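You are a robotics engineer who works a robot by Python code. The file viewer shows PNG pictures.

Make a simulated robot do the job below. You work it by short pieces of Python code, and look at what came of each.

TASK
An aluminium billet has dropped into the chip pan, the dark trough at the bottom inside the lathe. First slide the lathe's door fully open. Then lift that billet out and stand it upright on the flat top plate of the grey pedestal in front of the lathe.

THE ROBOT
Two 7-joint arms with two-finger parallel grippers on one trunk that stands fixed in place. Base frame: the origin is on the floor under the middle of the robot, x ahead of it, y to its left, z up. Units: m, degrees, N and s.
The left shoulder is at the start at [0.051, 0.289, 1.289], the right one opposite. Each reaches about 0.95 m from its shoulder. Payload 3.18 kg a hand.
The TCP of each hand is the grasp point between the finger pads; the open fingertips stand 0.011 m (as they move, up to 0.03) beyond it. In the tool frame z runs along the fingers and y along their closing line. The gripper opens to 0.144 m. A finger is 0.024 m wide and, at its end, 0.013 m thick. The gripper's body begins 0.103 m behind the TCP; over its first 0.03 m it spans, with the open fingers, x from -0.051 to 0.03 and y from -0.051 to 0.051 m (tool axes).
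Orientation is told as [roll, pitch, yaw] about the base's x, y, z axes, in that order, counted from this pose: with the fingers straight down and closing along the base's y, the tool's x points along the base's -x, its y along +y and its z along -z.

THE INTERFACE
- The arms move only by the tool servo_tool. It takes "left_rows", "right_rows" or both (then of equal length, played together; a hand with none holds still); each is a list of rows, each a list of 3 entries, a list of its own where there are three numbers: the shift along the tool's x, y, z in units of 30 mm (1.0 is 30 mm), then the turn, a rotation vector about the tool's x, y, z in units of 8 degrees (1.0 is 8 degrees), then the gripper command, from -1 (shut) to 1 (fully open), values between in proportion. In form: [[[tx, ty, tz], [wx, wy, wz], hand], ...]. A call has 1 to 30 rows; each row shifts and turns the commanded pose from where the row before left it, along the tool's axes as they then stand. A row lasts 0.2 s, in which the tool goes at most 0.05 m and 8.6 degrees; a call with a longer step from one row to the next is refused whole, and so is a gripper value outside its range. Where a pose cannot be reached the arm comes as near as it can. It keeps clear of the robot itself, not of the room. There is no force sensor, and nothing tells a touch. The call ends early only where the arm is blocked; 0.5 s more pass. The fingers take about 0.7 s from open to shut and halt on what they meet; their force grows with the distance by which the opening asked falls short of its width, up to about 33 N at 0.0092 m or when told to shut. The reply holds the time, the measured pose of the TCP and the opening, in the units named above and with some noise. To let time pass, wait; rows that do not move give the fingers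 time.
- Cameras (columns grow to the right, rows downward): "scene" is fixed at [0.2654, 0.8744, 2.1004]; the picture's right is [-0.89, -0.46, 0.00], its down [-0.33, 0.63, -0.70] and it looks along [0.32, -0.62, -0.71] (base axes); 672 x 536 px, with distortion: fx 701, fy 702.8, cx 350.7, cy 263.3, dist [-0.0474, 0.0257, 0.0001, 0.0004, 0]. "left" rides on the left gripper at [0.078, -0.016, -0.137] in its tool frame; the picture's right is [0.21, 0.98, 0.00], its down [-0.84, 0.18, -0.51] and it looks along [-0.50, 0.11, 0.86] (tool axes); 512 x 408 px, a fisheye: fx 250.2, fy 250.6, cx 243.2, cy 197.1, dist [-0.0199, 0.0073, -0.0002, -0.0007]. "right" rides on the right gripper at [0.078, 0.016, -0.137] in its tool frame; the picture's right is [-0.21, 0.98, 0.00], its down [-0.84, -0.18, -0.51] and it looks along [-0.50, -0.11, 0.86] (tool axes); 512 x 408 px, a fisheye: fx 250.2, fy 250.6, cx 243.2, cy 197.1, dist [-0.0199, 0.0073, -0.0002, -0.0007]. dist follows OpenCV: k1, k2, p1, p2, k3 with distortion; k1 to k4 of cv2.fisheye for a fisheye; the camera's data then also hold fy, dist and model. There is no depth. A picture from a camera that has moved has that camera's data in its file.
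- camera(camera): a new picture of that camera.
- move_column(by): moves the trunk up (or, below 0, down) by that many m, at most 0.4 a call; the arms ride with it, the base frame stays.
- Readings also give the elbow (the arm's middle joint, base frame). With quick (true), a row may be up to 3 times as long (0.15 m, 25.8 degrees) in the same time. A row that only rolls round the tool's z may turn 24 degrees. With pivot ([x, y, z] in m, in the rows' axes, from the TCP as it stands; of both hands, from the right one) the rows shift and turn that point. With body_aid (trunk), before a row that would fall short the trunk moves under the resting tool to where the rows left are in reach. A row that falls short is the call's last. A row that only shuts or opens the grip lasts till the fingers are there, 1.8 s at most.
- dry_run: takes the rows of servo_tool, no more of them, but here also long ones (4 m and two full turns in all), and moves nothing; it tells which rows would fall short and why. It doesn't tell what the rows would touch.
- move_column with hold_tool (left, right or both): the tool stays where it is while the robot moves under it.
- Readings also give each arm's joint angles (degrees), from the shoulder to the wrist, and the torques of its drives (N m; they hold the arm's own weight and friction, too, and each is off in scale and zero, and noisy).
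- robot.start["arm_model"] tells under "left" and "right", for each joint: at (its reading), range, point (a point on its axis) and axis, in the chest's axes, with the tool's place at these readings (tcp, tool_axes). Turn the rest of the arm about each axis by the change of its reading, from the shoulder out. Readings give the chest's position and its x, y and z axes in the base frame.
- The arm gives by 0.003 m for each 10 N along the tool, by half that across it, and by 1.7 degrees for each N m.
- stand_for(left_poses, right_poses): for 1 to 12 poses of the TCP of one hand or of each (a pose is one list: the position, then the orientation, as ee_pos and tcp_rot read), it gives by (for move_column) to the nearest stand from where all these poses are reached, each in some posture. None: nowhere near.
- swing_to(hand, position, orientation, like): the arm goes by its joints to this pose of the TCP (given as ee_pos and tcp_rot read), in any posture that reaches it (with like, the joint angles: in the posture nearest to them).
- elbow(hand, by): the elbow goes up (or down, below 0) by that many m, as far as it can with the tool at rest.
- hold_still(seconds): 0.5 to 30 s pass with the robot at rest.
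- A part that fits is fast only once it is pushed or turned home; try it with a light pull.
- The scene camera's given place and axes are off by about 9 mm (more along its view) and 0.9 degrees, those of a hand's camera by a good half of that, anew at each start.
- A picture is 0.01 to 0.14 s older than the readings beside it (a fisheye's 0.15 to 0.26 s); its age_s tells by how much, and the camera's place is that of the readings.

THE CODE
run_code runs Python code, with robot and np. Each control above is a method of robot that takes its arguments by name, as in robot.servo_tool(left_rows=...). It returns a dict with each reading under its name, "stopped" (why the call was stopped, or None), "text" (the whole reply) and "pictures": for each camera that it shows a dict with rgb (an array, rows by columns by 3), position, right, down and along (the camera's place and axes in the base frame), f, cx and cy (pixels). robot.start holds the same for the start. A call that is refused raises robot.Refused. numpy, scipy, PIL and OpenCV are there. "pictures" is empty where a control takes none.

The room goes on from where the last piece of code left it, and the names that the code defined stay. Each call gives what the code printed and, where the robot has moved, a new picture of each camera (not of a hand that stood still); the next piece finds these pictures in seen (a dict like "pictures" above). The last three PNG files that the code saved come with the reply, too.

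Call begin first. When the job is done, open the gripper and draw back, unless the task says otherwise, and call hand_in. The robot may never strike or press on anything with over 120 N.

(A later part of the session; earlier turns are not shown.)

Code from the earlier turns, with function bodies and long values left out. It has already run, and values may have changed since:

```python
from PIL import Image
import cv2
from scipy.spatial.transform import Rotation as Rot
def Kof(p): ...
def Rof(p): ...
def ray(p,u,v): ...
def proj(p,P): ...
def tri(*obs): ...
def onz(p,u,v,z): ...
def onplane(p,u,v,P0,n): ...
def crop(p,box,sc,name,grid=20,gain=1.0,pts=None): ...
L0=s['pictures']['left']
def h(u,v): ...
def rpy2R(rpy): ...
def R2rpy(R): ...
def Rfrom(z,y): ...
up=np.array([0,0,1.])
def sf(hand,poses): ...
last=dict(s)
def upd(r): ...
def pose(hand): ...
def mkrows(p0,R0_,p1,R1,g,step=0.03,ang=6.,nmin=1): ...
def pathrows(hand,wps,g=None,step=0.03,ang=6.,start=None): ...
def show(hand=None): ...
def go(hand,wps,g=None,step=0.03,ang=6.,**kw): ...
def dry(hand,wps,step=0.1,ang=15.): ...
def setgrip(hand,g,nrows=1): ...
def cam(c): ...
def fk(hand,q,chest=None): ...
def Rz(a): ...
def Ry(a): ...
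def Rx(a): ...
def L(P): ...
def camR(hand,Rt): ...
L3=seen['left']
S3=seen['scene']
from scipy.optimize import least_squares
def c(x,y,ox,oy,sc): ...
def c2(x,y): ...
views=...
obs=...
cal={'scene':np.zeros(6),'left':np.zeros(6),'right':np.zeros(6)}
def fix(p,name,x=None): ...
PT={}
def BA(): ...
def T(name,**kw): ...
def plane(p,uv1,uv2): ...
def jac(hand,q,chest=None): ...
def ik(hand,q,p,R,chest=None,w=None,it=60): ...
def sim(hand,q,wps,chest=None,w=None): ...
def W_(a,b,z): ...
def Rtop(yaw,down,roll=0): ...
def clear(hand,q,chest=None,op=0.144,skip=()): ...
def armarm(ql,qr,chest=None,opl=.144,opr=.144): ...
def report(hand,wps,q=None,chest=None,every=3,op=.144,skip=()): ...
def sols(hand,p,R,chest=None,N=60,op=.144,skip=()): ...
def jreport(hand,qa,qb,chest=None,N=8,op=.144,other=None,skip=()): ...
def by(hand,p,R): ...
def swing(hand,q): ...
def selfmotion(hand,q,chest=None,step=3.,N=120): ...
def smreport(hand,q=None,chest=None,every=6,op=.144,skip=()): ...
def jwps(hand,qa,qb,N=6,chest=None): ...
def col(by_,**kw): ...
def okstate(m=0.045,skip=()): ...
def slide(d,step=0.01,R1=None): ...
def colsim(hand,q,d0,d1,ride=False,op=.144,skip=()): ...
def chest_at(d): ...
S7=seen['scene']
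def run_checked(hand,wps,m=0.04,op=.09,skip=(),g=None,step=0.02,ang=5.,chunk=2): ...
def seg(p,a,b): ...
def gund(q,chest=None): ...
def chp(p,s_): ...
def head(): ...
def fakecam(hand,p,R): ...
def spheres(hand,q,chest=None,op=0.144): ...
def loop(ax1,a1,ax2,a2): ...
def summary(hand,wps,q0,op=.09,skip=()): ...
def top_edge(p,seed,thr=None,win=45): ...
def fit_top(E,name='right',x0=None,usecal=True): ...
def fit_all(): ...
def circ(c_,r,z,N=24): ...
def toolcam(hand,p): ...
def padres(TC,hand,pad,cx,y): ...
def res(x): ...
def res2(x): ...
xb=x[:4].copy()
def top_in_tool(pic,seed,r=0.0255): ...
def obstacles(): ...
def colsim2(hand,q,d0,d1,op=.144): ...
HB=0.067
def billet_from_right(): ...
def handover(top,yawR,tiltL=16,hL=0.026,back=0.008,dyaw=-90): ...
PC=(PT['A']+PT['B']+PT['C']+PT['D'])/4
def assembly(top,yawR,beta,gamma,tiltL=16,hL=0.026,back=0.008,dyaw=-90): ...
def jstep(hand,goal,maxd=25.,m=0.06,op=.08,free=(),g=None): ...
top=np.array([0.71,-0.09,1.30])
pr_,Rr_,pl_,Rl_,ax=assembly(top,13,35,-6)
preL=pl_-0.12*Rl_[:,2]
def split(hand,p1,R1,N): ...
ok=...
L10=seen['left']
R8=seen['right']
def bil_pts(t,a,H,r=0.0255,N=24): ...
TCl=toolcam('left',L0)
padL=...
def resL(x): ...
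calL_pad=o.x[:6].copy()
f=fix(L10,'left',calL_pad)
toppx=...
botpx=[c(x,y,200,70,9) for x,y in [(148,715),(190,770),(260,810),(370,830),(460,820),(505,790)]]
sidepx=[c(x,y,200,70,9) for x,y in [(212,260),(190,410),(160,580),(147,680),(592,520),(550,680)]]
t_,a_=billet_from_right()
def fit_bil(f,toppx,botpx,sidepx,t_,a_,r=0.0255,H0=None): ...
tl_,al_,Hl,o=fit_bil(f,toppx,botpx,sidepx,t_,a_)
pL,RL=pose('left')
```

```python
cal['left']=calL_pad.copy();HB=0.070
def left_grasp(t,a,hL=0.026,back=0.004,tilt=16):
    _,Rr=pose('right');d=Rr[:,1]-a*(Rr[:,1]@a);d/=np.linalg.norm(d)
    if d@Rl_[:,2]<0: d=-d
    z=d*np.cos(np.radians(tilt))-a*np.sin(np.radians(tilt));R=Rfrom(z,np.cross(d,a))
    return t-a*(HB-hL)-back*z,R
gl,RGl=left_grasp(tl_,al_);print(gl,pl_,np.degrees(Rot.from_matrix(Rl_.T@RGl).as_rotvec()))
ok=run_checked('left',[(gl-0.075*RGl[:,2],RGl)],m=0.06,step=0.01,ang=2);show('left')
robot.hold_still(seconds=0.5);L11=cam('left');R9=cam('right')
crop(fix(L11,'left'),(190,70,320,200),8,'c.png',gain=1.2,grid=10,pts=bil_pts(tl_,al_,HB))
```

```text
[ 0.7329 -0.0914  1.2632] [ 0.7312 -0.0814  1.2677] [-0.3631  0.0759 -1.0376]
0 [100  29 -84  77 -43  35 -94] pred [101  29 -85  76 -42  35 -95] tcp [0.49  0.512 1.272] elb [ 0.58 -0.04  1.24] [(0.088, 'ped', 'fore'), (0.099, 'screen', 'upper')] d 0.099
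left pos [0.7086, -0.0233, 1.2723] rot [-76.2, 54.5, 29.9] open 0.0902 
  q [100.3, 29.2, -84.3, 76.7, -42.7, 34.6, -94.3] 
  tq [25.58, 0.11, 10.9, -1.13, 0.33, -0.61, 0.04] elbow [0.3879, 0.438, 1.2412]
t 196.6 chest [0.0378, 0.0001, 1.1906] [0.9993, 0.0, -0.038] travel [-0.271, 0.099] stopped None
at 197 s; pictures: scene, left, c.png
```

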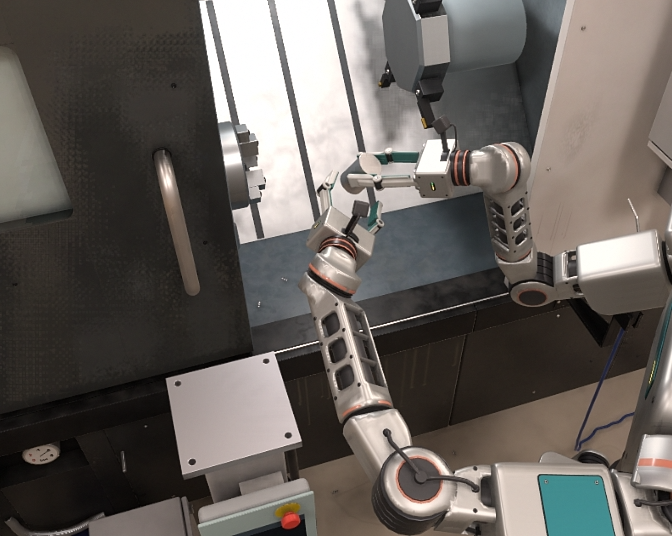

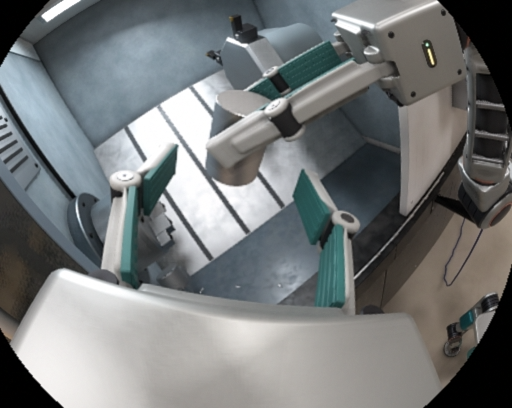

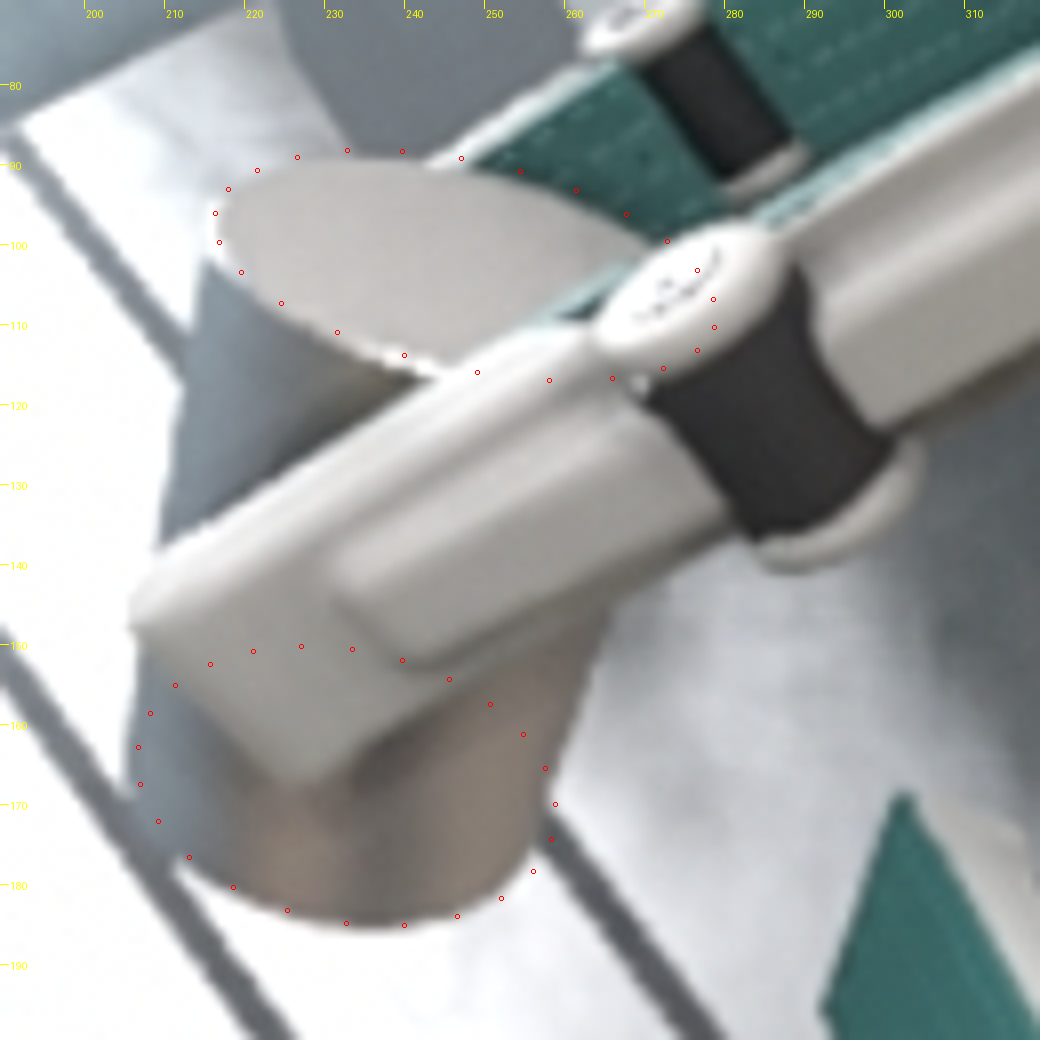

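```python
gl2=gl-0.001*RGl[:,1]
ok=run_checked('left',[(gl2,RGl)],m=0.06,step=0.008,ang=2);show();print(gl2)
robot.hold_still(seconds=0.5);L12=cam('left');R10=cam('right')
crop(fix(L12,'left'),(110,70,370,290),4,'c.png',gain=1.2,grid=20,pts=bil_pts(tl_,al_,HB))
crop(R10,(60,90,340,330),4,'b.png',gain=1.2,grid=20)
```

```text
0 [ 99  18 -84  65 -44  35 -95] pred [100  18 -84  65 -43  35 -96] tcp [0.461 0.578 1.265] elb [0.55 0.02 1.24] [(0.096, 'ped', 'fore'), (0.103, 'screen', 'upper')] d 0.099
left pos [0.7341, -0.0912, 1.2652] rot [-75.4, 54.9, 30.3] open 0.0902 
  q [99.4, 17.6, -83.8, 64.8, -43.7, 35.2, -95.4] 
  tq [25.99, -0.57, 10.8, -1.23, 0.34, -0.45, -0.06] elbow [0.4102, 0.3668, 1.2375]
right pos [0.7113, -0.0909, 1.2884] rot [18.1, 74.4, -153.1] open 0.0505 
  q [62.1, -11.3, -16.7, 105.9, 135.9, 112.9, -31.0] 
  tq [27.07, -2.85, 0.8, 5.28, -0.14, -1.84, 0.2] elbow [0.3804, -0.2057, 1.0376]
t 199.6 chest [0.0378, 0.0002, 1.1906] [0.9993, 0.0, -0.038] travel [-0.271, 0.099] stopped None
[ 0.7337 -0.0912  1.2637]
at 200 s; pictures: scene, left, c.png, b.png
```

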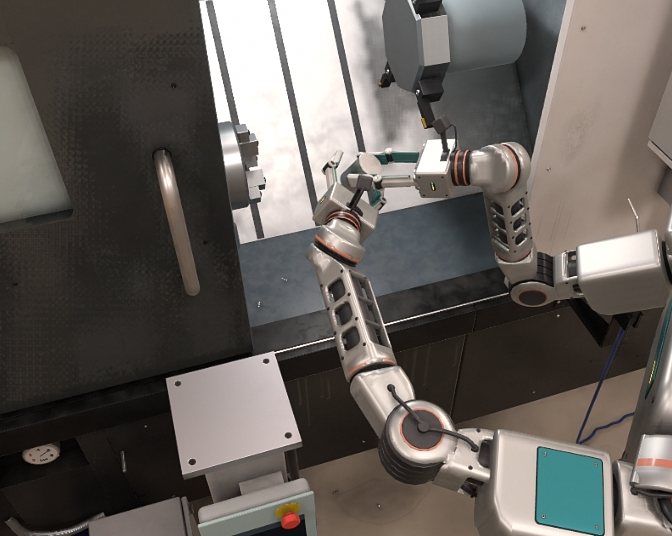

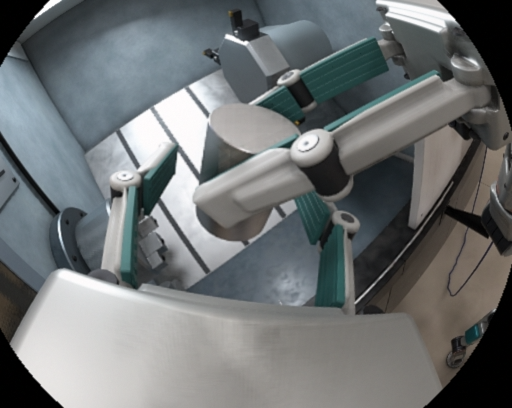

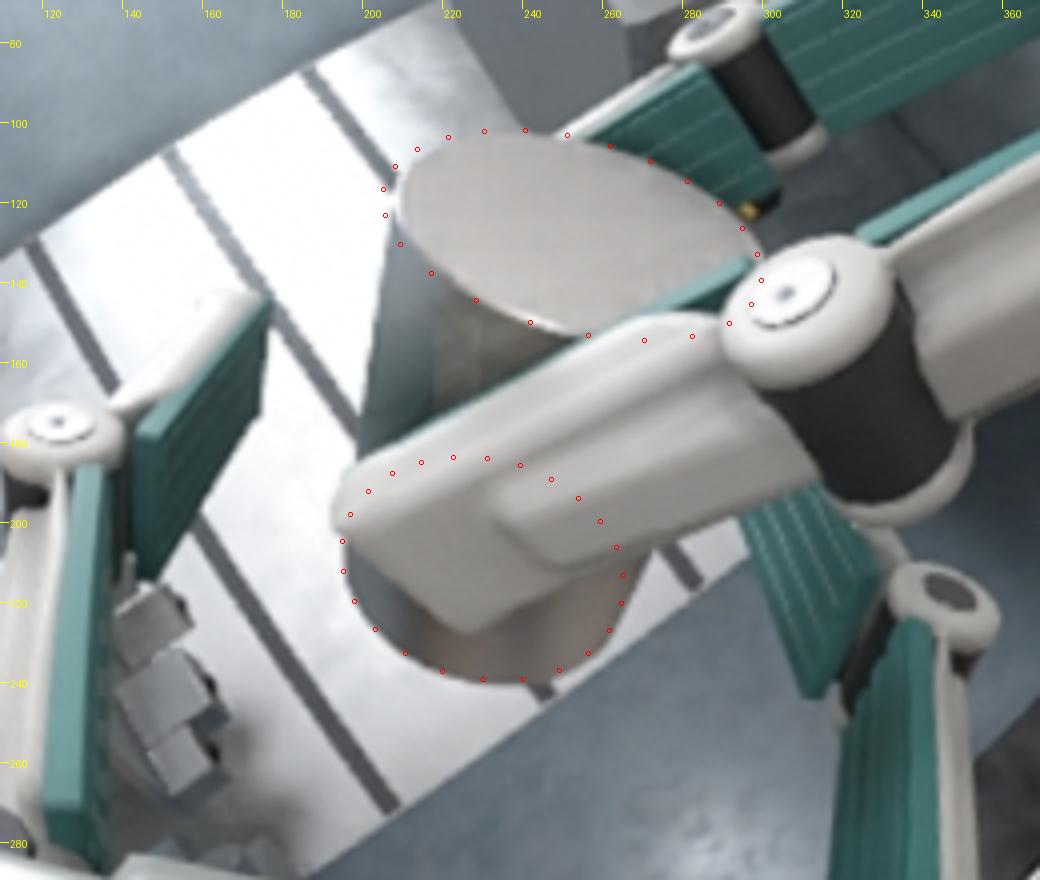

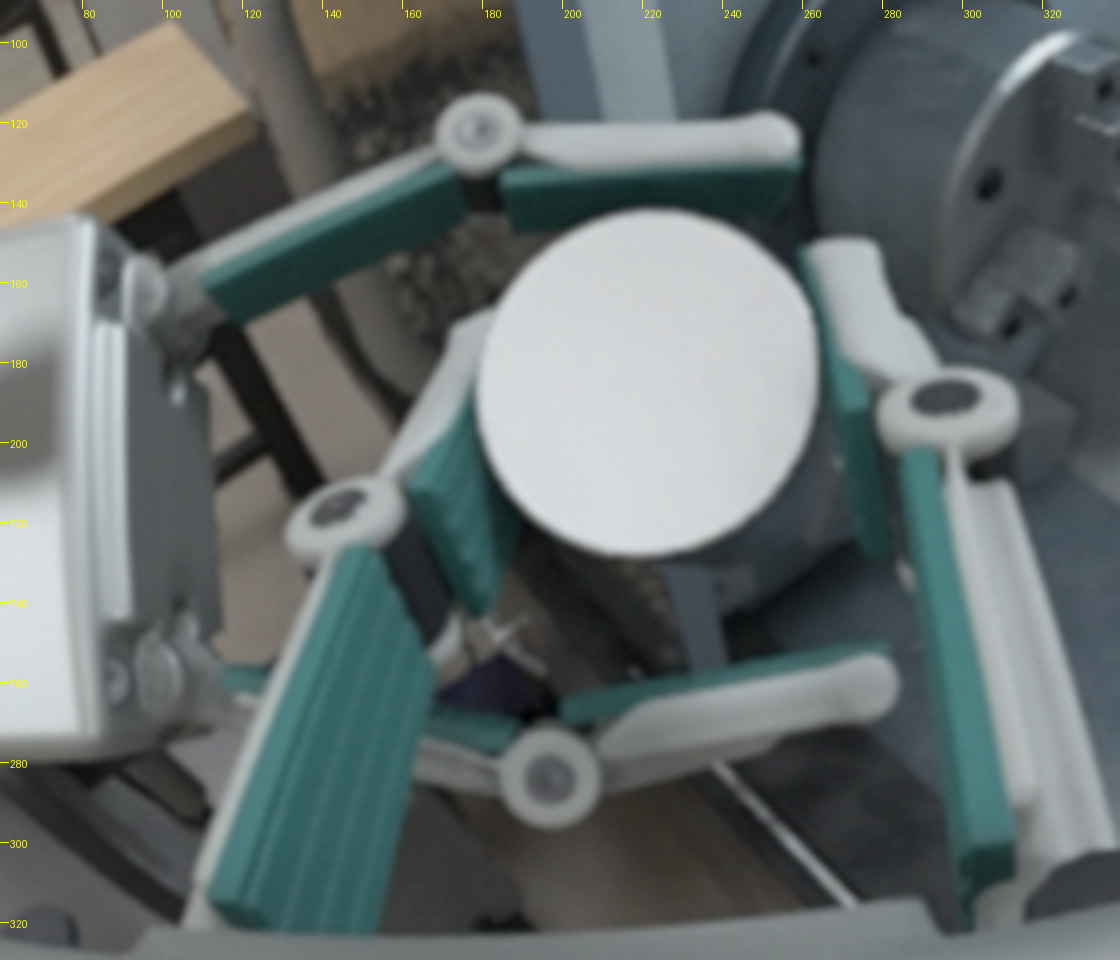

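```python
setgrip('left',-0.18);setgrip('left',-1,3);show()
robot.hold_still(seconds=0.5);L13=cam('left');R11=cam('right')
crop(fix(L13,'left'),(110,70,370,290),4,'c.png',gain=1.2,grid=20)
crop(R11,(60,90,340,330),4,'b.png',gain=1.2,grid=20)
```

```text
left pos [0.7339, -0.0915, 1.263] rot [-75.4, 54.8, 30.3] open 0.0502 
  q [99.4, 17.5, -83.8, 64.8, -43.8, 35.2, -95.3] 
  tq [26.59, 0.29, 10.92, -1.57, 0.37, -0.57, -0.21] elbow [0.4093, 0.3675, 1.2393]
right pos [0.7117, -0.0911, 1.2882] rot [17.9, 74.4, -153.1] open 0.0505 
  q [62.1, -11.3, -16.7, 105.8, 135.9, 112.8, -31.0] 
  tq [27.06, -3.37, 0.46, 5.22, 0.27, -1.74, 0.19] elbow [0.3779, -0.208, 1.0376]
t 202.0 chest [0.0378, 0.0002, 1.1906] [0.9993, 0.0, -0.038] travel [-0.271, 0.099] stopped None
at 203 s; pictures: scene, left, c.png, b.png
```

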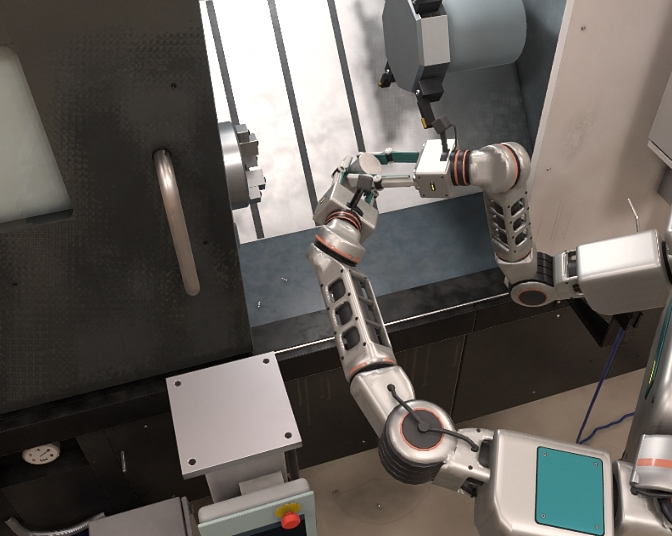

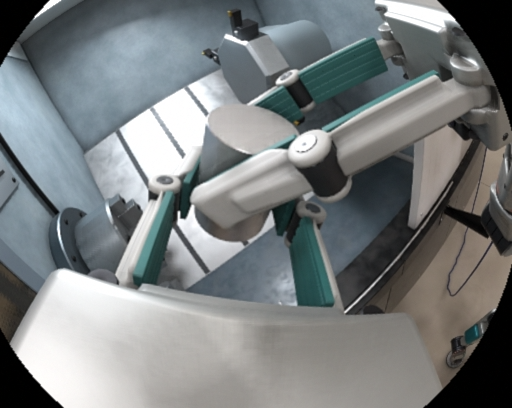

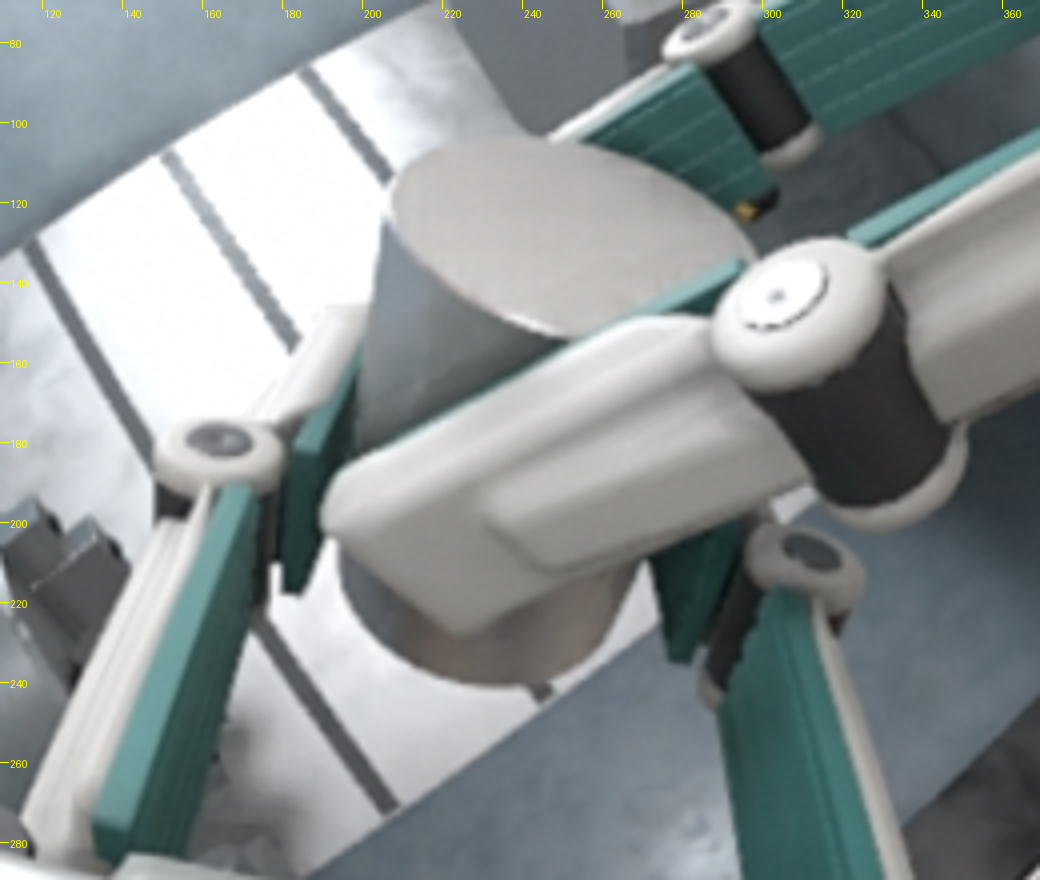

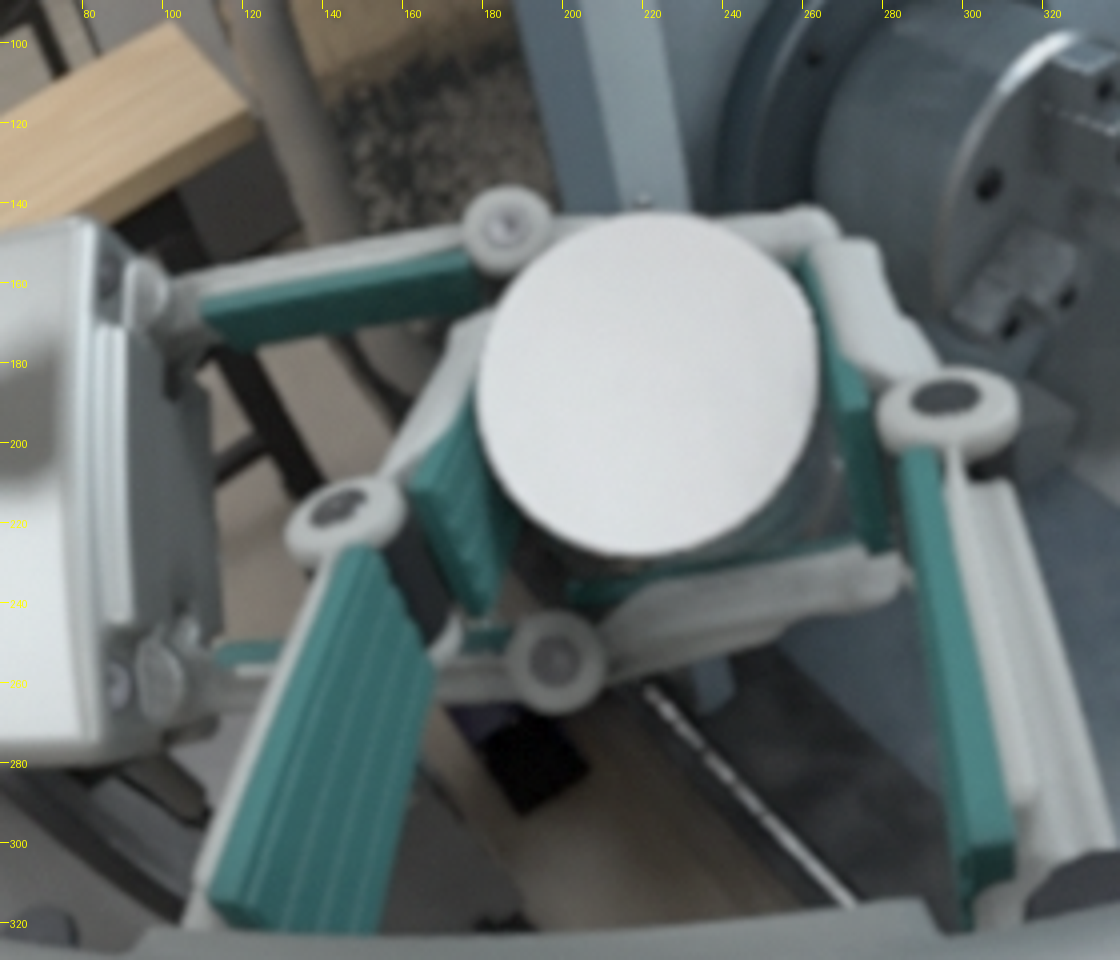

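```python
setgrip('right',0.0,2);show()
p,R=pose('right')
if last['left_opening']>0.047 and last['right_opening']>0.065:
    ok=run_checked('right',[(p-0.07*R[:,2],R)],m=0.05,step=0.01,op=.07);show()
robot.hold_still(seconds=0.5);L14=cam('left')
crop(fix(L14,'left'),(150,70,350,270),5,'c.png',gain=1.2,grid=10,pts=bil_pts(tl_,al_,HB))
```

```text
left pos [0.7343, -0.0916, 1.2628] rot [-75.3, 54.8, 30.3] open 0.0502 
  q [99.4, 17.4, -83.8, 64.6, -43.8, 35.3, -95.4] 
  tq [29.28, 0.14, 12.78, -0.88, 0.8, -0.84, -0.03] elbow [0.4093, 0.3675, 1.2393]
right pos [0.7111, -0.0934, 1.2886] rot [17.9, 74.4, -153.0] open 0.0715 
  q [62.1, -11.3, -16.7, 106.0, 135.9, 112.9, -31.1] 
  tq [23.88, -2.09, 0.39, 3.32, 0.03, -1.06, 0.21] elbow [0.3803, -0.2086, 1.0365]
t 203.5 chest [0.0379, 0.0002, 1.1906] [0.9993, 0.0, -0.0381] travel [-0.271, 0.099] stopped None
0 [ 64  -6 -22 117 128 132 -37] pred [ 64  -7 -21 117 128 132 -37] tcp [0.389 0.522 1.307] elb [0.11 0.44 1.05] [(0.074, 'nozzle', 'upper'), (0.126, 'gun', 'upper')] d 0.099
left pos [0.7342, -0.0915, 1.263] rot [-75.4, 54.8, 30.3] open 0.0502 
  q [99.3, 17.4, -83.8, 64.6, -43.8, 35.3, -95.4] 
  tq [29.61, 0.43, 12.44, -0.93, 0.75, -0.91, 0.03] elbow [0.4093, 0.3675, 1.2393]
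right pos [0.6434, -0.1015, 1.3067] rot [17.9, 74.4, -153.0] open 0.0715 
  q [64.4, -6.4, -21.5, 117.2, 128.4, 132.3, -36.8] 
  tq [22.98, -1.09, 1.78, 1.65, -0.14, -0.94, 0.13] elbow [0.3884, -0.2344, 1.0463]
t 205.4 chest [0.0377, 0.0003, 1.191] [0.9993, 0.0, -0.0375] travel [-0.271, 0.099] stopped None
at 206 s; pictures: scene, right, c.png
```

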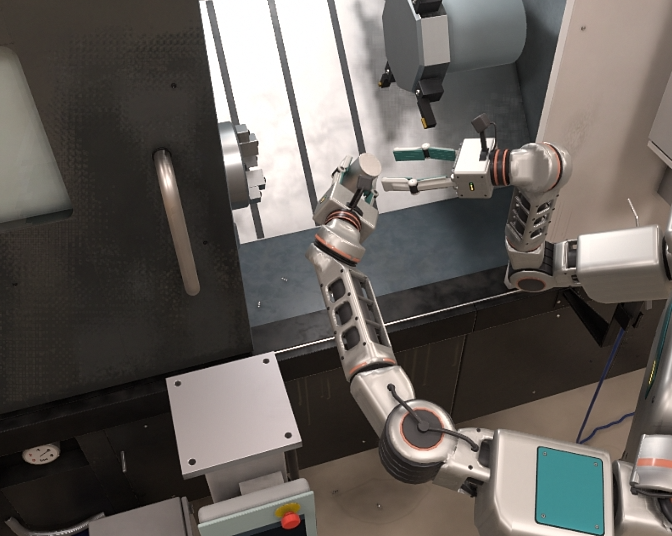

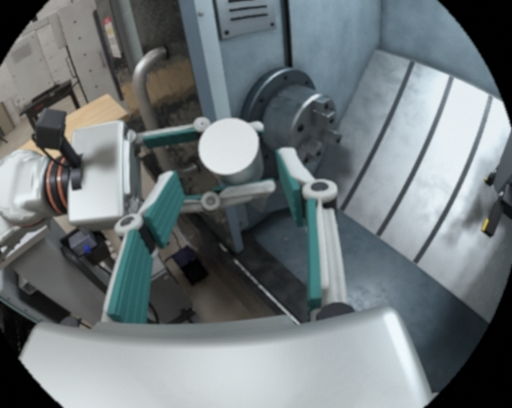

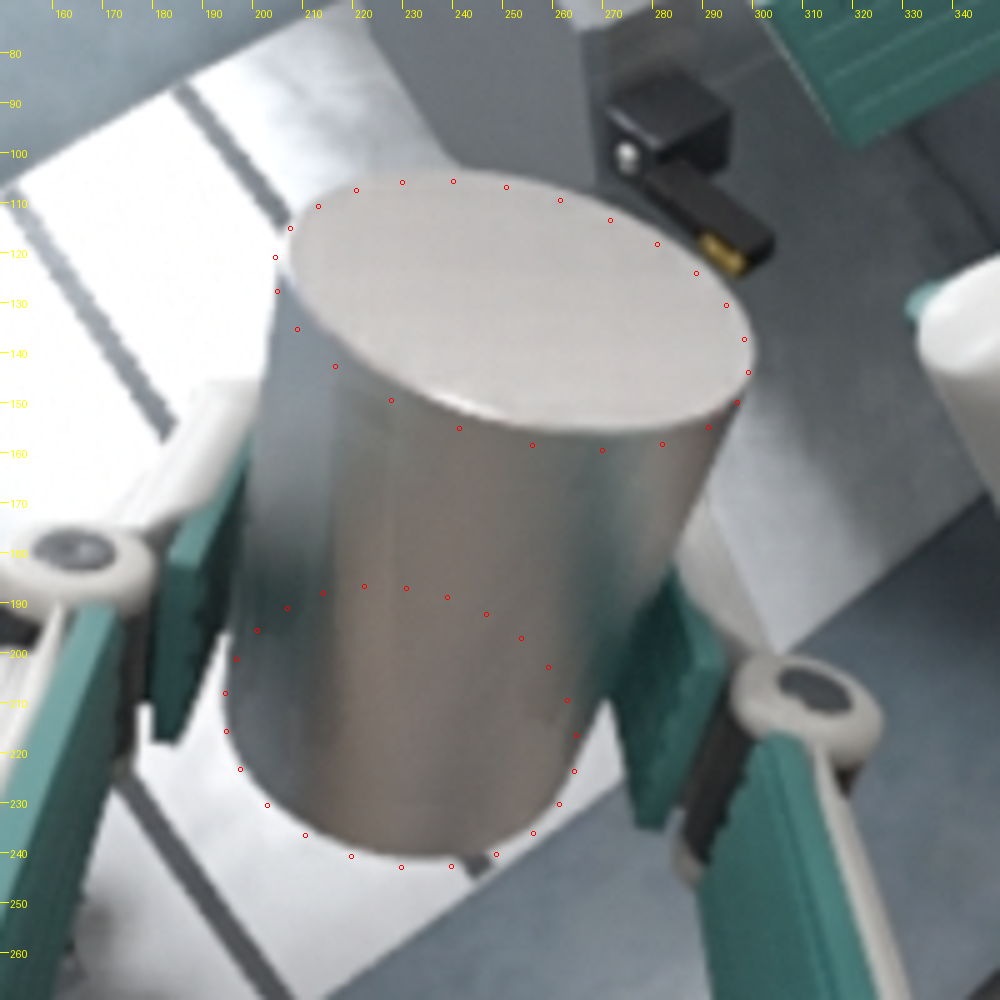

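```python
pL,RL=pose('left');ft=fix(dict(TCl),'left')
cc=lambda x,y:c(x,y,150,70,5)
toppx=[cc(*x) for x in [(283,255),(310,205),(380,173),(450,170),(560,185),(660,232),(730,295),(755,350),(735,398),(680,423),(600,432),(500,421),(400,388),(320,325)]]
botpx=[cc(*x) for x in [(228,730),(255,790),(320,838),(410,859),(490,848),(550,805)]]
sidepx=[cc(*x) for x in [(270,330),(226,660),(722,450),(685,535),(590,725)]]
tt,at,Hh,o=fit_bil(ft,toppx,botpx,sidepx,RL.T@(tl_-pL),RL.T@al_)
print('top',tt,'axis',at,'tilt',np.degrees(np.arctan2(-at[2],at[0])),'H',Hh,'bottom',tt-at*Hh,np.round(o.fun[6:],1))
bt=tt-at*Hh
def place_pose(bottom,yaw):
    R0_=Rtop(yaw,16);a=R0_@at;ax=np.cross(a,up);R=Rot.from_rotvec(ax/np.linalg.norm(ax)*np.arcsin(np.linalg.norm(ax))).as_matrix()@R0_
    return np.array(bottom)-R@bt,R
pa,Ra=place_pose(PC+[0,0,0.12],-42)
w=[(pL-0.08*RL[:,2]+[0.02,0,0.02],RL),(np.array([0.73,0.12,1.31]),Rtop(-62,14,15)),(np.array([0.72,0.27,1.32]),Rtop(-52,16,3)),(pa,Ra)]
q=report('left',w,every=4,op=.05)
summary('left',[place_pose(PC,-42)],q,op=.05);
```

```text
top [ 0.0428  0.0012 -0.0092] axis [ 0.9607  0.0164 -0.2772] tilt 16.098309389548145 H 0.07108408358163414 bottom [-0.0255  0.0001  0.0105] [-0.  -0.3 -0.1 -0.5  0.5 -0.  -0.3 -0.1 -0.2 -0.6 -0.5  0.   0.5 -0.1
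 -0.2  0.4  0.2 -0.2 -0.2 -0.2  0.   0.2  0.5  0.8 -0.7]
[100  20 -84  66 -44  37 -96] err0.000 elb [0.56 0.01 1.24] [(0.095, 'ped', 'fore'), (0.101, 'screen', 'upper')] (0.028, 'body', 'finger')
[103  29 -84  71 -43  41 -92] err0.000 elb [ 0.58 -0.04  1.26] [(0.1, 'ped', 'fore'), (0.112, 'screen', 'upper')] (0.026, 'finger', 'finger')
[110  39 -92  76 -43  41 -75] err0.000 elb [ 0.59 -0.11  1.28] [(0.13, 'ped', 'fore'), (0.153, 'screen', 'fore')] (0.068, 'finger', 'finger')
[116  48 -97  79 -45  44 -64] err0.000 elb [ 0.59 -0.17  1.29] [(0.13, 'ped', 'body'), (0.174, 'screen', 'fore')] (0.141, 'finger', 'finger')
[ 121   55 -101   80  -47   47  -57] err0.000 elb [ 0.59 -0.22  1.3 ] [(0.135, 'ped', 'body'), (0.188, 'pedcol', 'body')] (0.218, 'finger', 'finger')
[ 123   62 -103   80  -49   49  -56] err0.000 elb [ 0.58 -0.26  1.28] [(0.13, 'ped', 'body'), (0.181, 'pedcol', 'body')] (0.289, 'finger', 'finger')
[ 124   66 -105   79  -51   51  -56] err0.000 elb [ 0.58 -0.29  1.28] [(0.13, 'ped', 'body'), (0.176, 'screen', 'body')] (0.343, 'finger', 'finger')
end [ 111.   72. -104.   86.  -42.   40.  -65.] err 0.000 [(0.012, 'ped', 'finger'), (0.056, 'screen', 'body'), (0.063, 'pedcol', 'finger'), (0.245, 'bin', 'fore'), (0.289, 'cart', 'upper')]
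  qmin [ 111.   68. -105.   81.  -49.   40.  -65.] qmax [ 122.   72. -104.   86.  -42.   49.  -57.] endclear [(0.012, 'ped', 'finger'), (0.056, 'screen', 'body'), (0.063, 'pedcol', 'finger')]
at 206 s; pictures: none, as the robot has not moved
```

```python
at[1]=0;at/=np.linalg.norm(at);bt[1]=0
pa,Ra=place_pose(PC+[0,0,0.11],-42)
w=[(pL-0.08*RL[:,2]+[0.025,0,0.01],RL),(np.array([0.74,0.12,1.31]),Rtop(-62,14,15)),(np.array([0.72,0.27,1.32]),Rtop(-52,16,3)),(pa,Ra)]
ok=run_checked('left',w,m=0.06,op=.05,chunk=1,step=0.018,ang=4);show('left')
robot.hold_still(seconds=0.5);L15=cam('left');S9=cam('scene')
crop(fix(L15,'left'),(90,60,420,330),3,'c.png',gain=1.0,grid=20,pts=np.array([PT[k] for k in 'ABCD']+[PC]))
```

```text
0 [ 102   26  -84   67  -41   42 -100] pred [100  26 -82  68 -43  42 -99] tcp [0.514 0.525 1.286] elb [ 0.57 -0.02  1.25] [(0.092, 'ped', 'fore'), (0.102, 'screen', 'upper')] d 0.099
1 [113  39 -95  73 -43  44 -73] pred [114  40 -96  74 -41  43 -73] tcp [0.613 0.431 1.31 ] elb [ 0.59 -0.12  1.29] [(0.132, 'ped', 'body'), (0.163, 'screen', 'fore')] d 0.103
2 [ 122   55 -102   80  -46   47  -58] pred [ 122   55 -102   80  -46   47  -58] tcp [0.704 0.311 1.32 ] elb [ 0.59 -0.22  1.29] [(0.135, 'ped', 'body'), (0.187, 'pedcol', 'body')] d 0.103
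3 [ 126   67 -107   80  -50   50  -56] pred [ 125   67 -106   80  -50   50  -56] tcp [0.79  0.201 1.299] elb [ 0.58 -0.29  1.27] [(0.121, 'ped', 'body'), (0.167, 'screen', 'body')] d 0.103
left pos [0.7059, 0.4084, 1.2993] rot [-0.1, 73.8, 138.0] open 0.0495 
  q [125.6, 66.9, -106.9, 80.3, -49.8, 50.1, -56.4] 
  tq [20.07, -9.41, 12.86, -2.43, 0.78, -0.94, 0.02] elbow [0.2069, 0.6131, 1.2744]
t 214.3 chest [0.0386, -0.0, 1.1879] [0.9991, 0.0, -0.0416] travel [-0.266, 0.103] stopped None
at 215 s; pictures: scene, left, c.png
```

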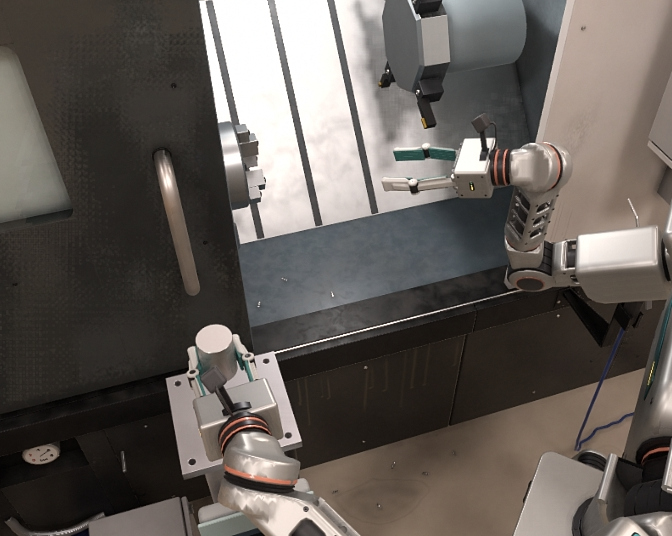

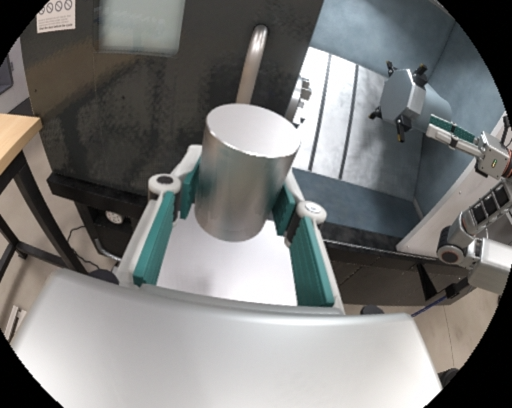

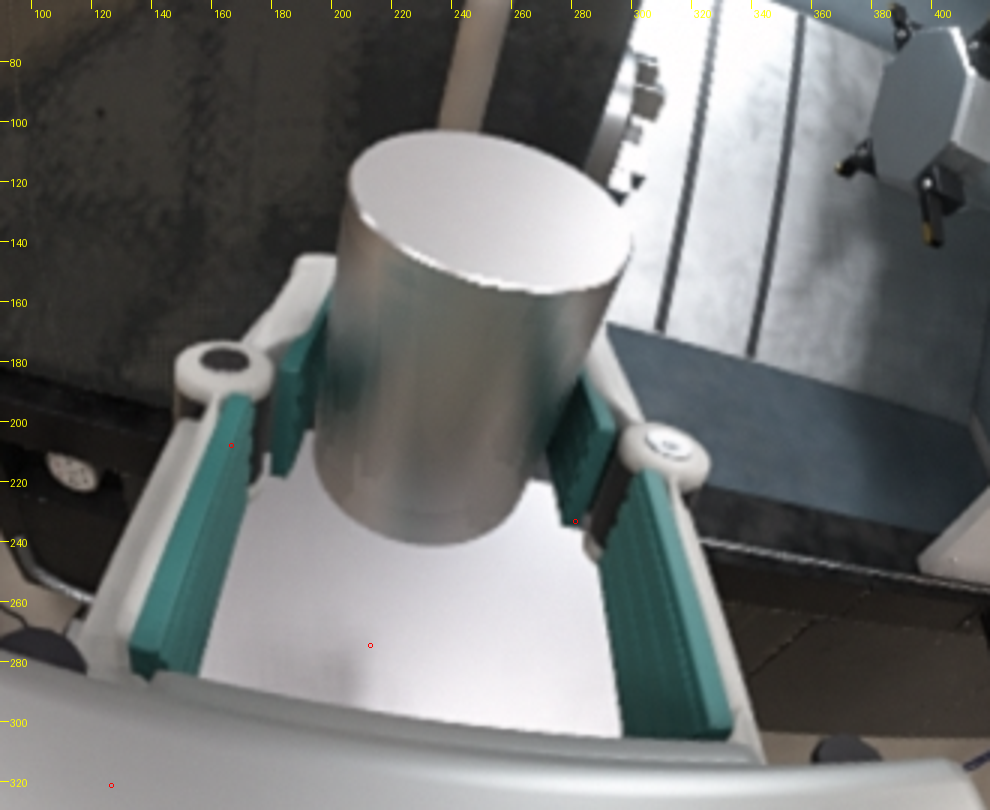

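```python
pL,RL=pose('left');topw=pL+RL@tt
crop(S9,(170,305,260,395),10,'a.png',grid=10)
epts=top_edge(S9,(214,338),win=30);el=cv2.fitEllipse(epts.astype(np.float32));print(el,topw,proj(fix(S9,'scene'),topw))
calpad={'left':cal['left'].copy(),'right':cal['right'].copy()}
def BA2(known):
    names=list(obs);P0=[PT[k] for k in names]
    def res(x):
        cs={'scene':x[:6],'left':x[6:12],'right':x[12:18]}
        vv={k:fix(p,nm,cs[nm]) for k,(nm,p) in views.items()}
        r=[x[:3]/0.008,x[3:6]/np.radians(.6)]
        for j,hd in [(6,'left'),(12,'right')]: r+=[(x[j:j+3]-calpad[hd][:3])/0.0012,(x[j+3:j+6]-calpad[hd][3:])/np.radians(.25)]
        for i,k in enumerate(names):
            for v,uv in obs[k].items(): r.append((proj(vv[v],x[18+3*i:21+3*i])[0]-uv)/0.8)
        for P,uv in known: r.append((proj(vv['S'],P)[0]-uv)/1.0)
        return np.concatenate(r)
    o=least_squares(res,np.concatenate([cal['scene'],calpad['left'],calpad['right']]+P0),loss='soft_l1');x=o.x
    print(x[:3],np.degrees(x[3:6]),o.fun[-2*len(known):].round(1))
    return {k:x[18+3*i:21+3*i] for i,k in enumerate(names)},x
P2,x2=BA2([(topw,el[0]),(xb[:3],obs['billet']['S'])])
for k in ['A','B','C','D','billet','foot1','foot2']: print(k,P2[k])
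```

```text
((213.86578369140625, 338.1048278808594), (28.06208610534668, 38.44258117675781), 78.00739288330078) [0.7074 0.4054 1.3429] [[215.4142 335.5656]]
[ 0.013  -0.0142  0.0037] [-0.0098  0.0516  0.2121] [-0.6 -0.9  0.9  0.5]
A [0.7055 0.3015 1.1654]
B [0.6016 0.405  1.1655]
C [0.8103 0.4045 1.163 ]
D [0.7055 0.5083 1.1658]
billet [ 0.7913 -0.6262  0.7249]
foot1 [0.7014 0.1572 0.0165]
foot2 [0.4587 0.4023 0.0025]
at 215 s; pictures: a.png
```

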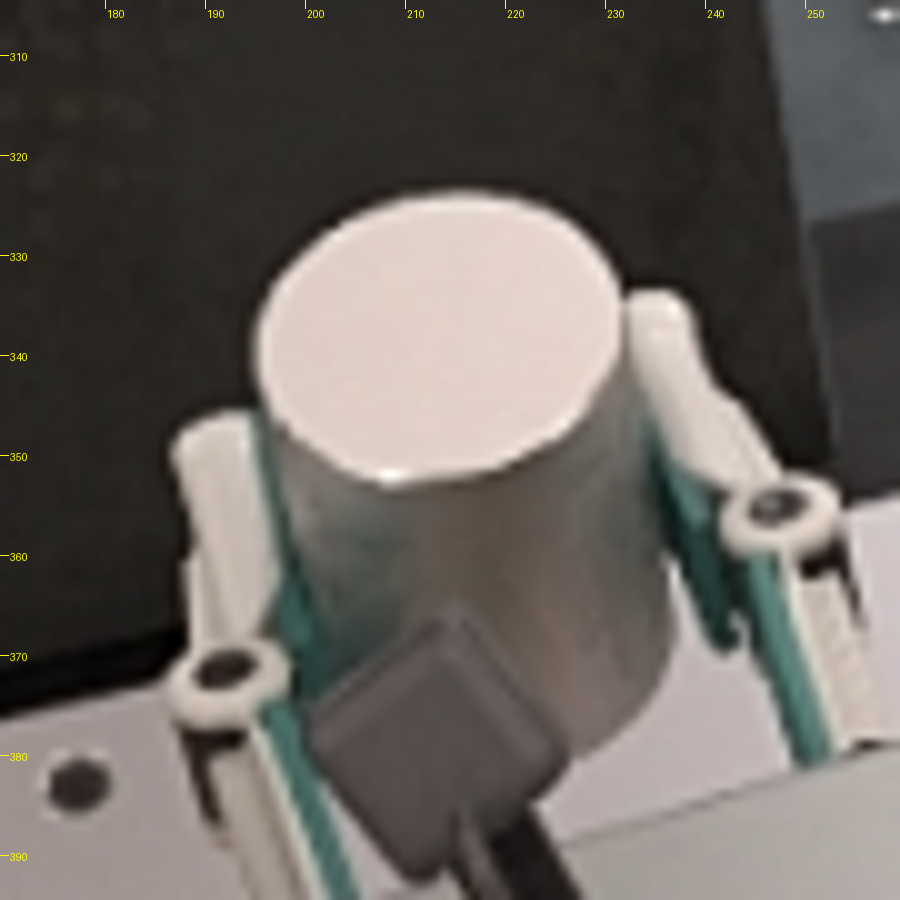

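```python
PC2=sum(P2[k] for k in 'ABCD')/4
pb,Rb=place_pose([PC2[0],PC2[1],1.182],-42)
ok=run_checked('left',[(pb,Rb)],m=0.02,op=.05,step=0.012,ang=2)
def bottom_z():
    p,R=pose('left');return (p+R@bt)
def fz_est(tq0):
    J=jac('left',last['left_joint angles'])[2];dt=np.array(last['left_joint torques'])-tq0
    w=1/np.array([1,1,.6,.6,.15,.15,.1]);j=J[2]*w
    return -float(j@(dt*w)/(j@j))
tq0=np.array(last['left_joint torques']);print(bottom_z(),tq0,jac('left',last['left_joint angles'])[2][2])
if ok:
  for i in range(14):
    p,R=pose('left');r=upd(robot.servo_tool(left_rows=[[(R.T@np.array([0,0,-0.002])/0.03).tolist(),[0,0,0],-1.0],[[0,0,0],[0,0,0],-1.0]]))
    F=fz_est(tq0);print(i,np.round(bottom_z(),4),last['left_joint torques'],'F %.1f'%F,last['left_tcp_rot'])
    if r['stopped'] or F>5.5: break
```

```text
0 [ 115   72 -105   87  -45   41  -62] pred [ 116   71 -106   87  -44   41  -62] tcp [0.788 0.2   1.209] elb [ 0.58 -0.31  1.24] [(0.033, 'ped', 'finger'), (0.077, 'screen', 'body')] d 0.103
[0.7053 0.4058 1.1815] [19.76 -6.46 13.52 -1.56  0.74 -0.89  0.02] [ 0.6448 -0.0452  0.5772 -0.0722  0.1088 -0.0986 -0.    ]
0 [0.7056 0.4051 1.1788] [19.84, -6.3, 13.85, -1.63, 0.74, -0.91, 0.04] F -0.3 [0.6, 74.2, 138.7]
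1 [0.7058 0.4047 1.1766] [19.06, -6.41, 13.93, -1.7, 0.91, -0.92, -0.09] F -0.5 [0.8, 74.3, 138.6]
2 [0.7066 0.4063 1.1745] [19.27, -6.44, 14.14, -1.81, 0.92, -0.79, -0.06] F -0.5 [0.5, 74.1, 138.6]
3 [0.7061 0.4056 1.1731] [19.28, -5.76, 13.97, -1.55, 0.79, -0.8, 0.02] F -0.1 [0.6, 74.1, 138.7]
4 [0.7053 0.407  1.1727] [18.94, -7.04, 14.1, -2.24, 0.92, -0.7, -0.06] F -0.3 [0.5, 74.1, 138.6]
5 [0.7057 0.4052 1.1684] [18.95, -5.94, 14.04, -2.07, 0.93, -0.7, -0.05] F -0.2 [0.5, 74.1, 138.6]
6 [0.7053 0.4063 1.1674] [18.92, -5.86, 14.0, -1.44, 0.9, -0.83, -0.06] F -0.3 [0.5, 74.2, 138.6]
7 [0.7062 0.4071 1.1655] [18.83, -6.34, 13.91, -1.36, 0.9, -0.85, -0.06] F -0.3 [0.7, 74.1, 138.7]
8 [0.7033 0.4056 1.1648] [18.77, -6.74, 12.43, -1.75, 0.55, -0.57, -0.07] F 2.0 [0.7, 74.2, 138.8]
9 [0.7034 0.4056 1.1647] [15.18, -6.2, 10.43, -2.11, 0.0, -0.51, -0.25] F 5.8 [1.6, 74.3, 139.5]
at 223 s; pictures: scene, left
```

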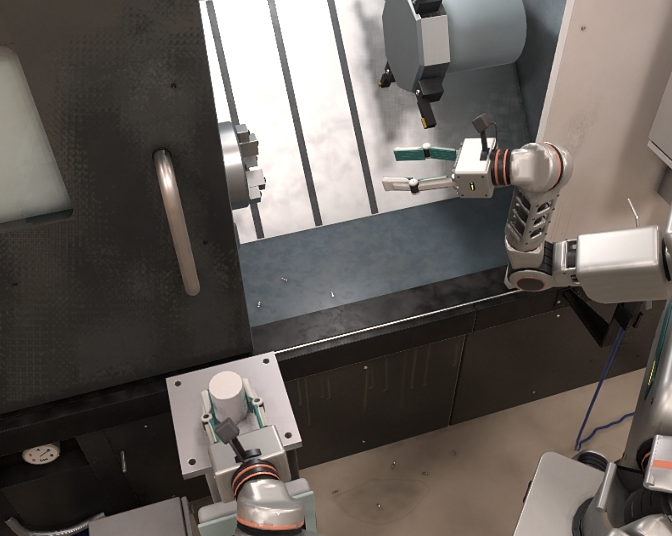

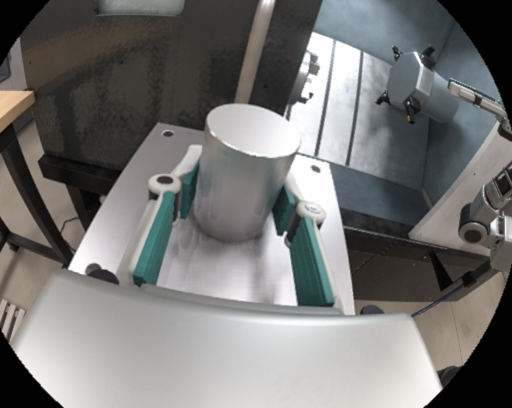

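```python
setgrip('left',-0.17,2);setgrip('left',0.45,2);show('left')
p,R=pose('left')
w=[(p-0.04*R[:,2]+[0,0,0.02],R),(p-0.09*R[:,2]+[0,0,0.10],R)]
q=summary('left',w,last['left_joint angles'],op=.105)
ok=run_checked('left',w,m=0.0,op=.105,chunk=1,step=0.012);show('left')
```

```text
left pos [0.7038, 0.4082, 1.189] rot [0.1, 74.0, 138.1] open 0.1042 
  q [111.5, 72.3, -103.6, 87.7, -43.2, 39.5, -64.3] 
  tq [17.43, -5.51, 11.6, -1.15, 0.36, -0.45, -0.01] elbow [0.194, 0.6263, 1.2255]
t 224.6 chest [0.0383, -0.0009, 1.1875] [0.9991, 0.0, -0.0413] travel [-0.266, 0.103] stopped None
end [ 128.   77. -102.   84.  -57.   61.  -58.] err 0.000 [(0.044, 'ped', 'finger'), (0.088, 'screen', 'body'), (0.095, 'pedcol', 'finger'), (0.255, 'bin', 'fore'), (0.286, 'cart', 'upper')]
  qmin [ 114.   74. -104.   84.  -57.   43.  -63.] qmax [ 128.   77. -102.   89.  -45.   61.  -58.] endclear [(0.138, 'ped', 'finger'), (0.182, 'screen', 'body'), (0.189, 'pedcol', 'finger')]
0 [ 116   77 -103   89  -48   46  -62] pred [ 117   76 -104   89  -48   46  -62] tcp [0.786 0.162 1.22 ] elb [ 0.56 -0.34  1.22] [(0.043, 'ped', 'finger'), (0.086, 'screen', 'body')] d 0.103
1 [ 127   77 -101   85  -57   61  -58] pred [ 127   77 -101   85  -58   61  -57] tcp [0.783 0.113 1.314] elb [ 0.55 -0.35  1.25] [(0.136, 'ped', 'finger'), (0.18, 'screen', 'body')] d 0.103
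left pos [0.6386, 0.4667, 1.3139] rot [0.1, 74.0, 138.0] open 0.1042 
  q [126.7, 77.4, -100.8, 84.6, -57.3, 60.7, -57.5] 
  tq [13.75, -11.53, 10.93, -1.48, 0.59, -0.45, -0.06] elbow [0.1479, 0.6376, 1.2476]
t 228.5 chest [0.0378, 0.0001, 1.1888] [0.9992, 0.0, -0.0388] travel [-0.266, 0.103] stopped None
at 229 s; pictures: scene, left
```

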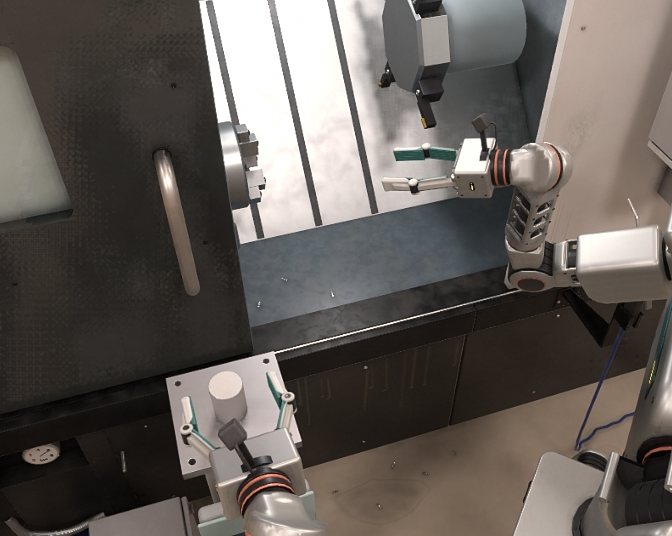

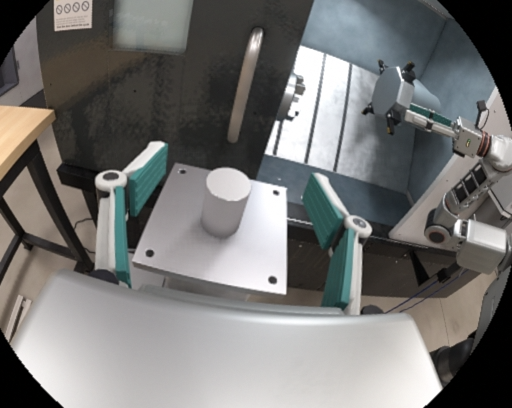

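```python
p,R=pose('left')
ok=run_checked('left',split('left',np.array([0.60,0.33,1.50]),Rtop(-45,8),2),m=0.08,op=.144,g=1.0,chunk=1)
setgrip('right',1.0)
robot.hold_still(seconds=2);SF=cam('scene');LF=cam('left');show()
def shift(a,b,box):
    A=a['rgb'][box[1]:box[3],box[0]:box[2]].mean(2).astype(np.float32);B=b['rgb'][box[1]:box[3],box[0]:box[2]].mean(2).astype(np.float32)
    return cv2.phaseCorrelate(A,B,cv2.createHanningWindow(A.shape[::-1],cv2.CV_32F))
print('door handle shift since pressed on stop (px)',shift(S7,SF,(135,135,200,200)))
im=Image.new('RGB',(1200,720))
im.paste(Image.fromarray(S3['rgb']).crop((572,180,672,360)).resize((400,720),Image.BICUBIC),(0,0))
im.paste(Image.fromarray(SF['rgb']).crop((572,180,672,360)).resize((400,720),Image.BICUBIC),(400,0))
im.paste(Image.fromarray(SF['rgb']).crop((180,320,280,500)).resize((400,720),Image.BICUBIC),(800,0))
im.point(lambda v:int(255*(v/255)**0.75)).save('a.png')
crop(L15,(10,60,170,260),5,'b.png',gain=1.8)
```

```text
0 [135  73 -99  89 -60  58 -43] pred [134  73 -98  88 -60  59 -44] tcp [0.721 0.149 1.407] elb [ 0.55 -0.34  1.28] [(0.229, 'ped', 'body'), (0.264, 'screen', 'body')] d 0.103
1 [143  65 -99  87 -60  56 -33] pred [141  65 -97  87 -61  56 -32] tcp [0.662 0.182 1.498] elb [ 0.55 -0.3   1.32] [(0.294, 'cart', 'upper'), (0.302, 'ped', 'body')] d 0.103
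left pos [0.6004, 0.3323, 1.4985] rot [-0.4, 82.0, 134.6] open 0.1439 
  q [142.5, 64.9, -98.7, 87.3, -60.1, 55.8, -33.1] 
  tq [14.16, -11.42, 9.01, -3.39, 0.17, -0.91, 0.01] elbow [0.18, 0.6081, 1.3234]
right pos [0.6436, -0.1014, 1.3057] rot [18.0, 74.4, -153.1] open 0.1437 
  q [65.9, -6.2, -21.5, 116.9, 128.1, 133.5, -37.3] 
  tq [22.9, -1.89, 1.93, 1.31, -0.07, -0.96, 0.19] elbow [0.3928, -0.2387, 1.0508]
t 233.7 chest [0.0392, 0.0004, 1.1857] [0.999, 0.0, -0.044] travel [-0.266, 0.103] stopped None
door handle shift since pressed on stop (px) ((0.03646828280557912, 0.09813995821989607), 0.986198056627203)
at 236 s; pictures: scene, right, left, a.png, b.png
```

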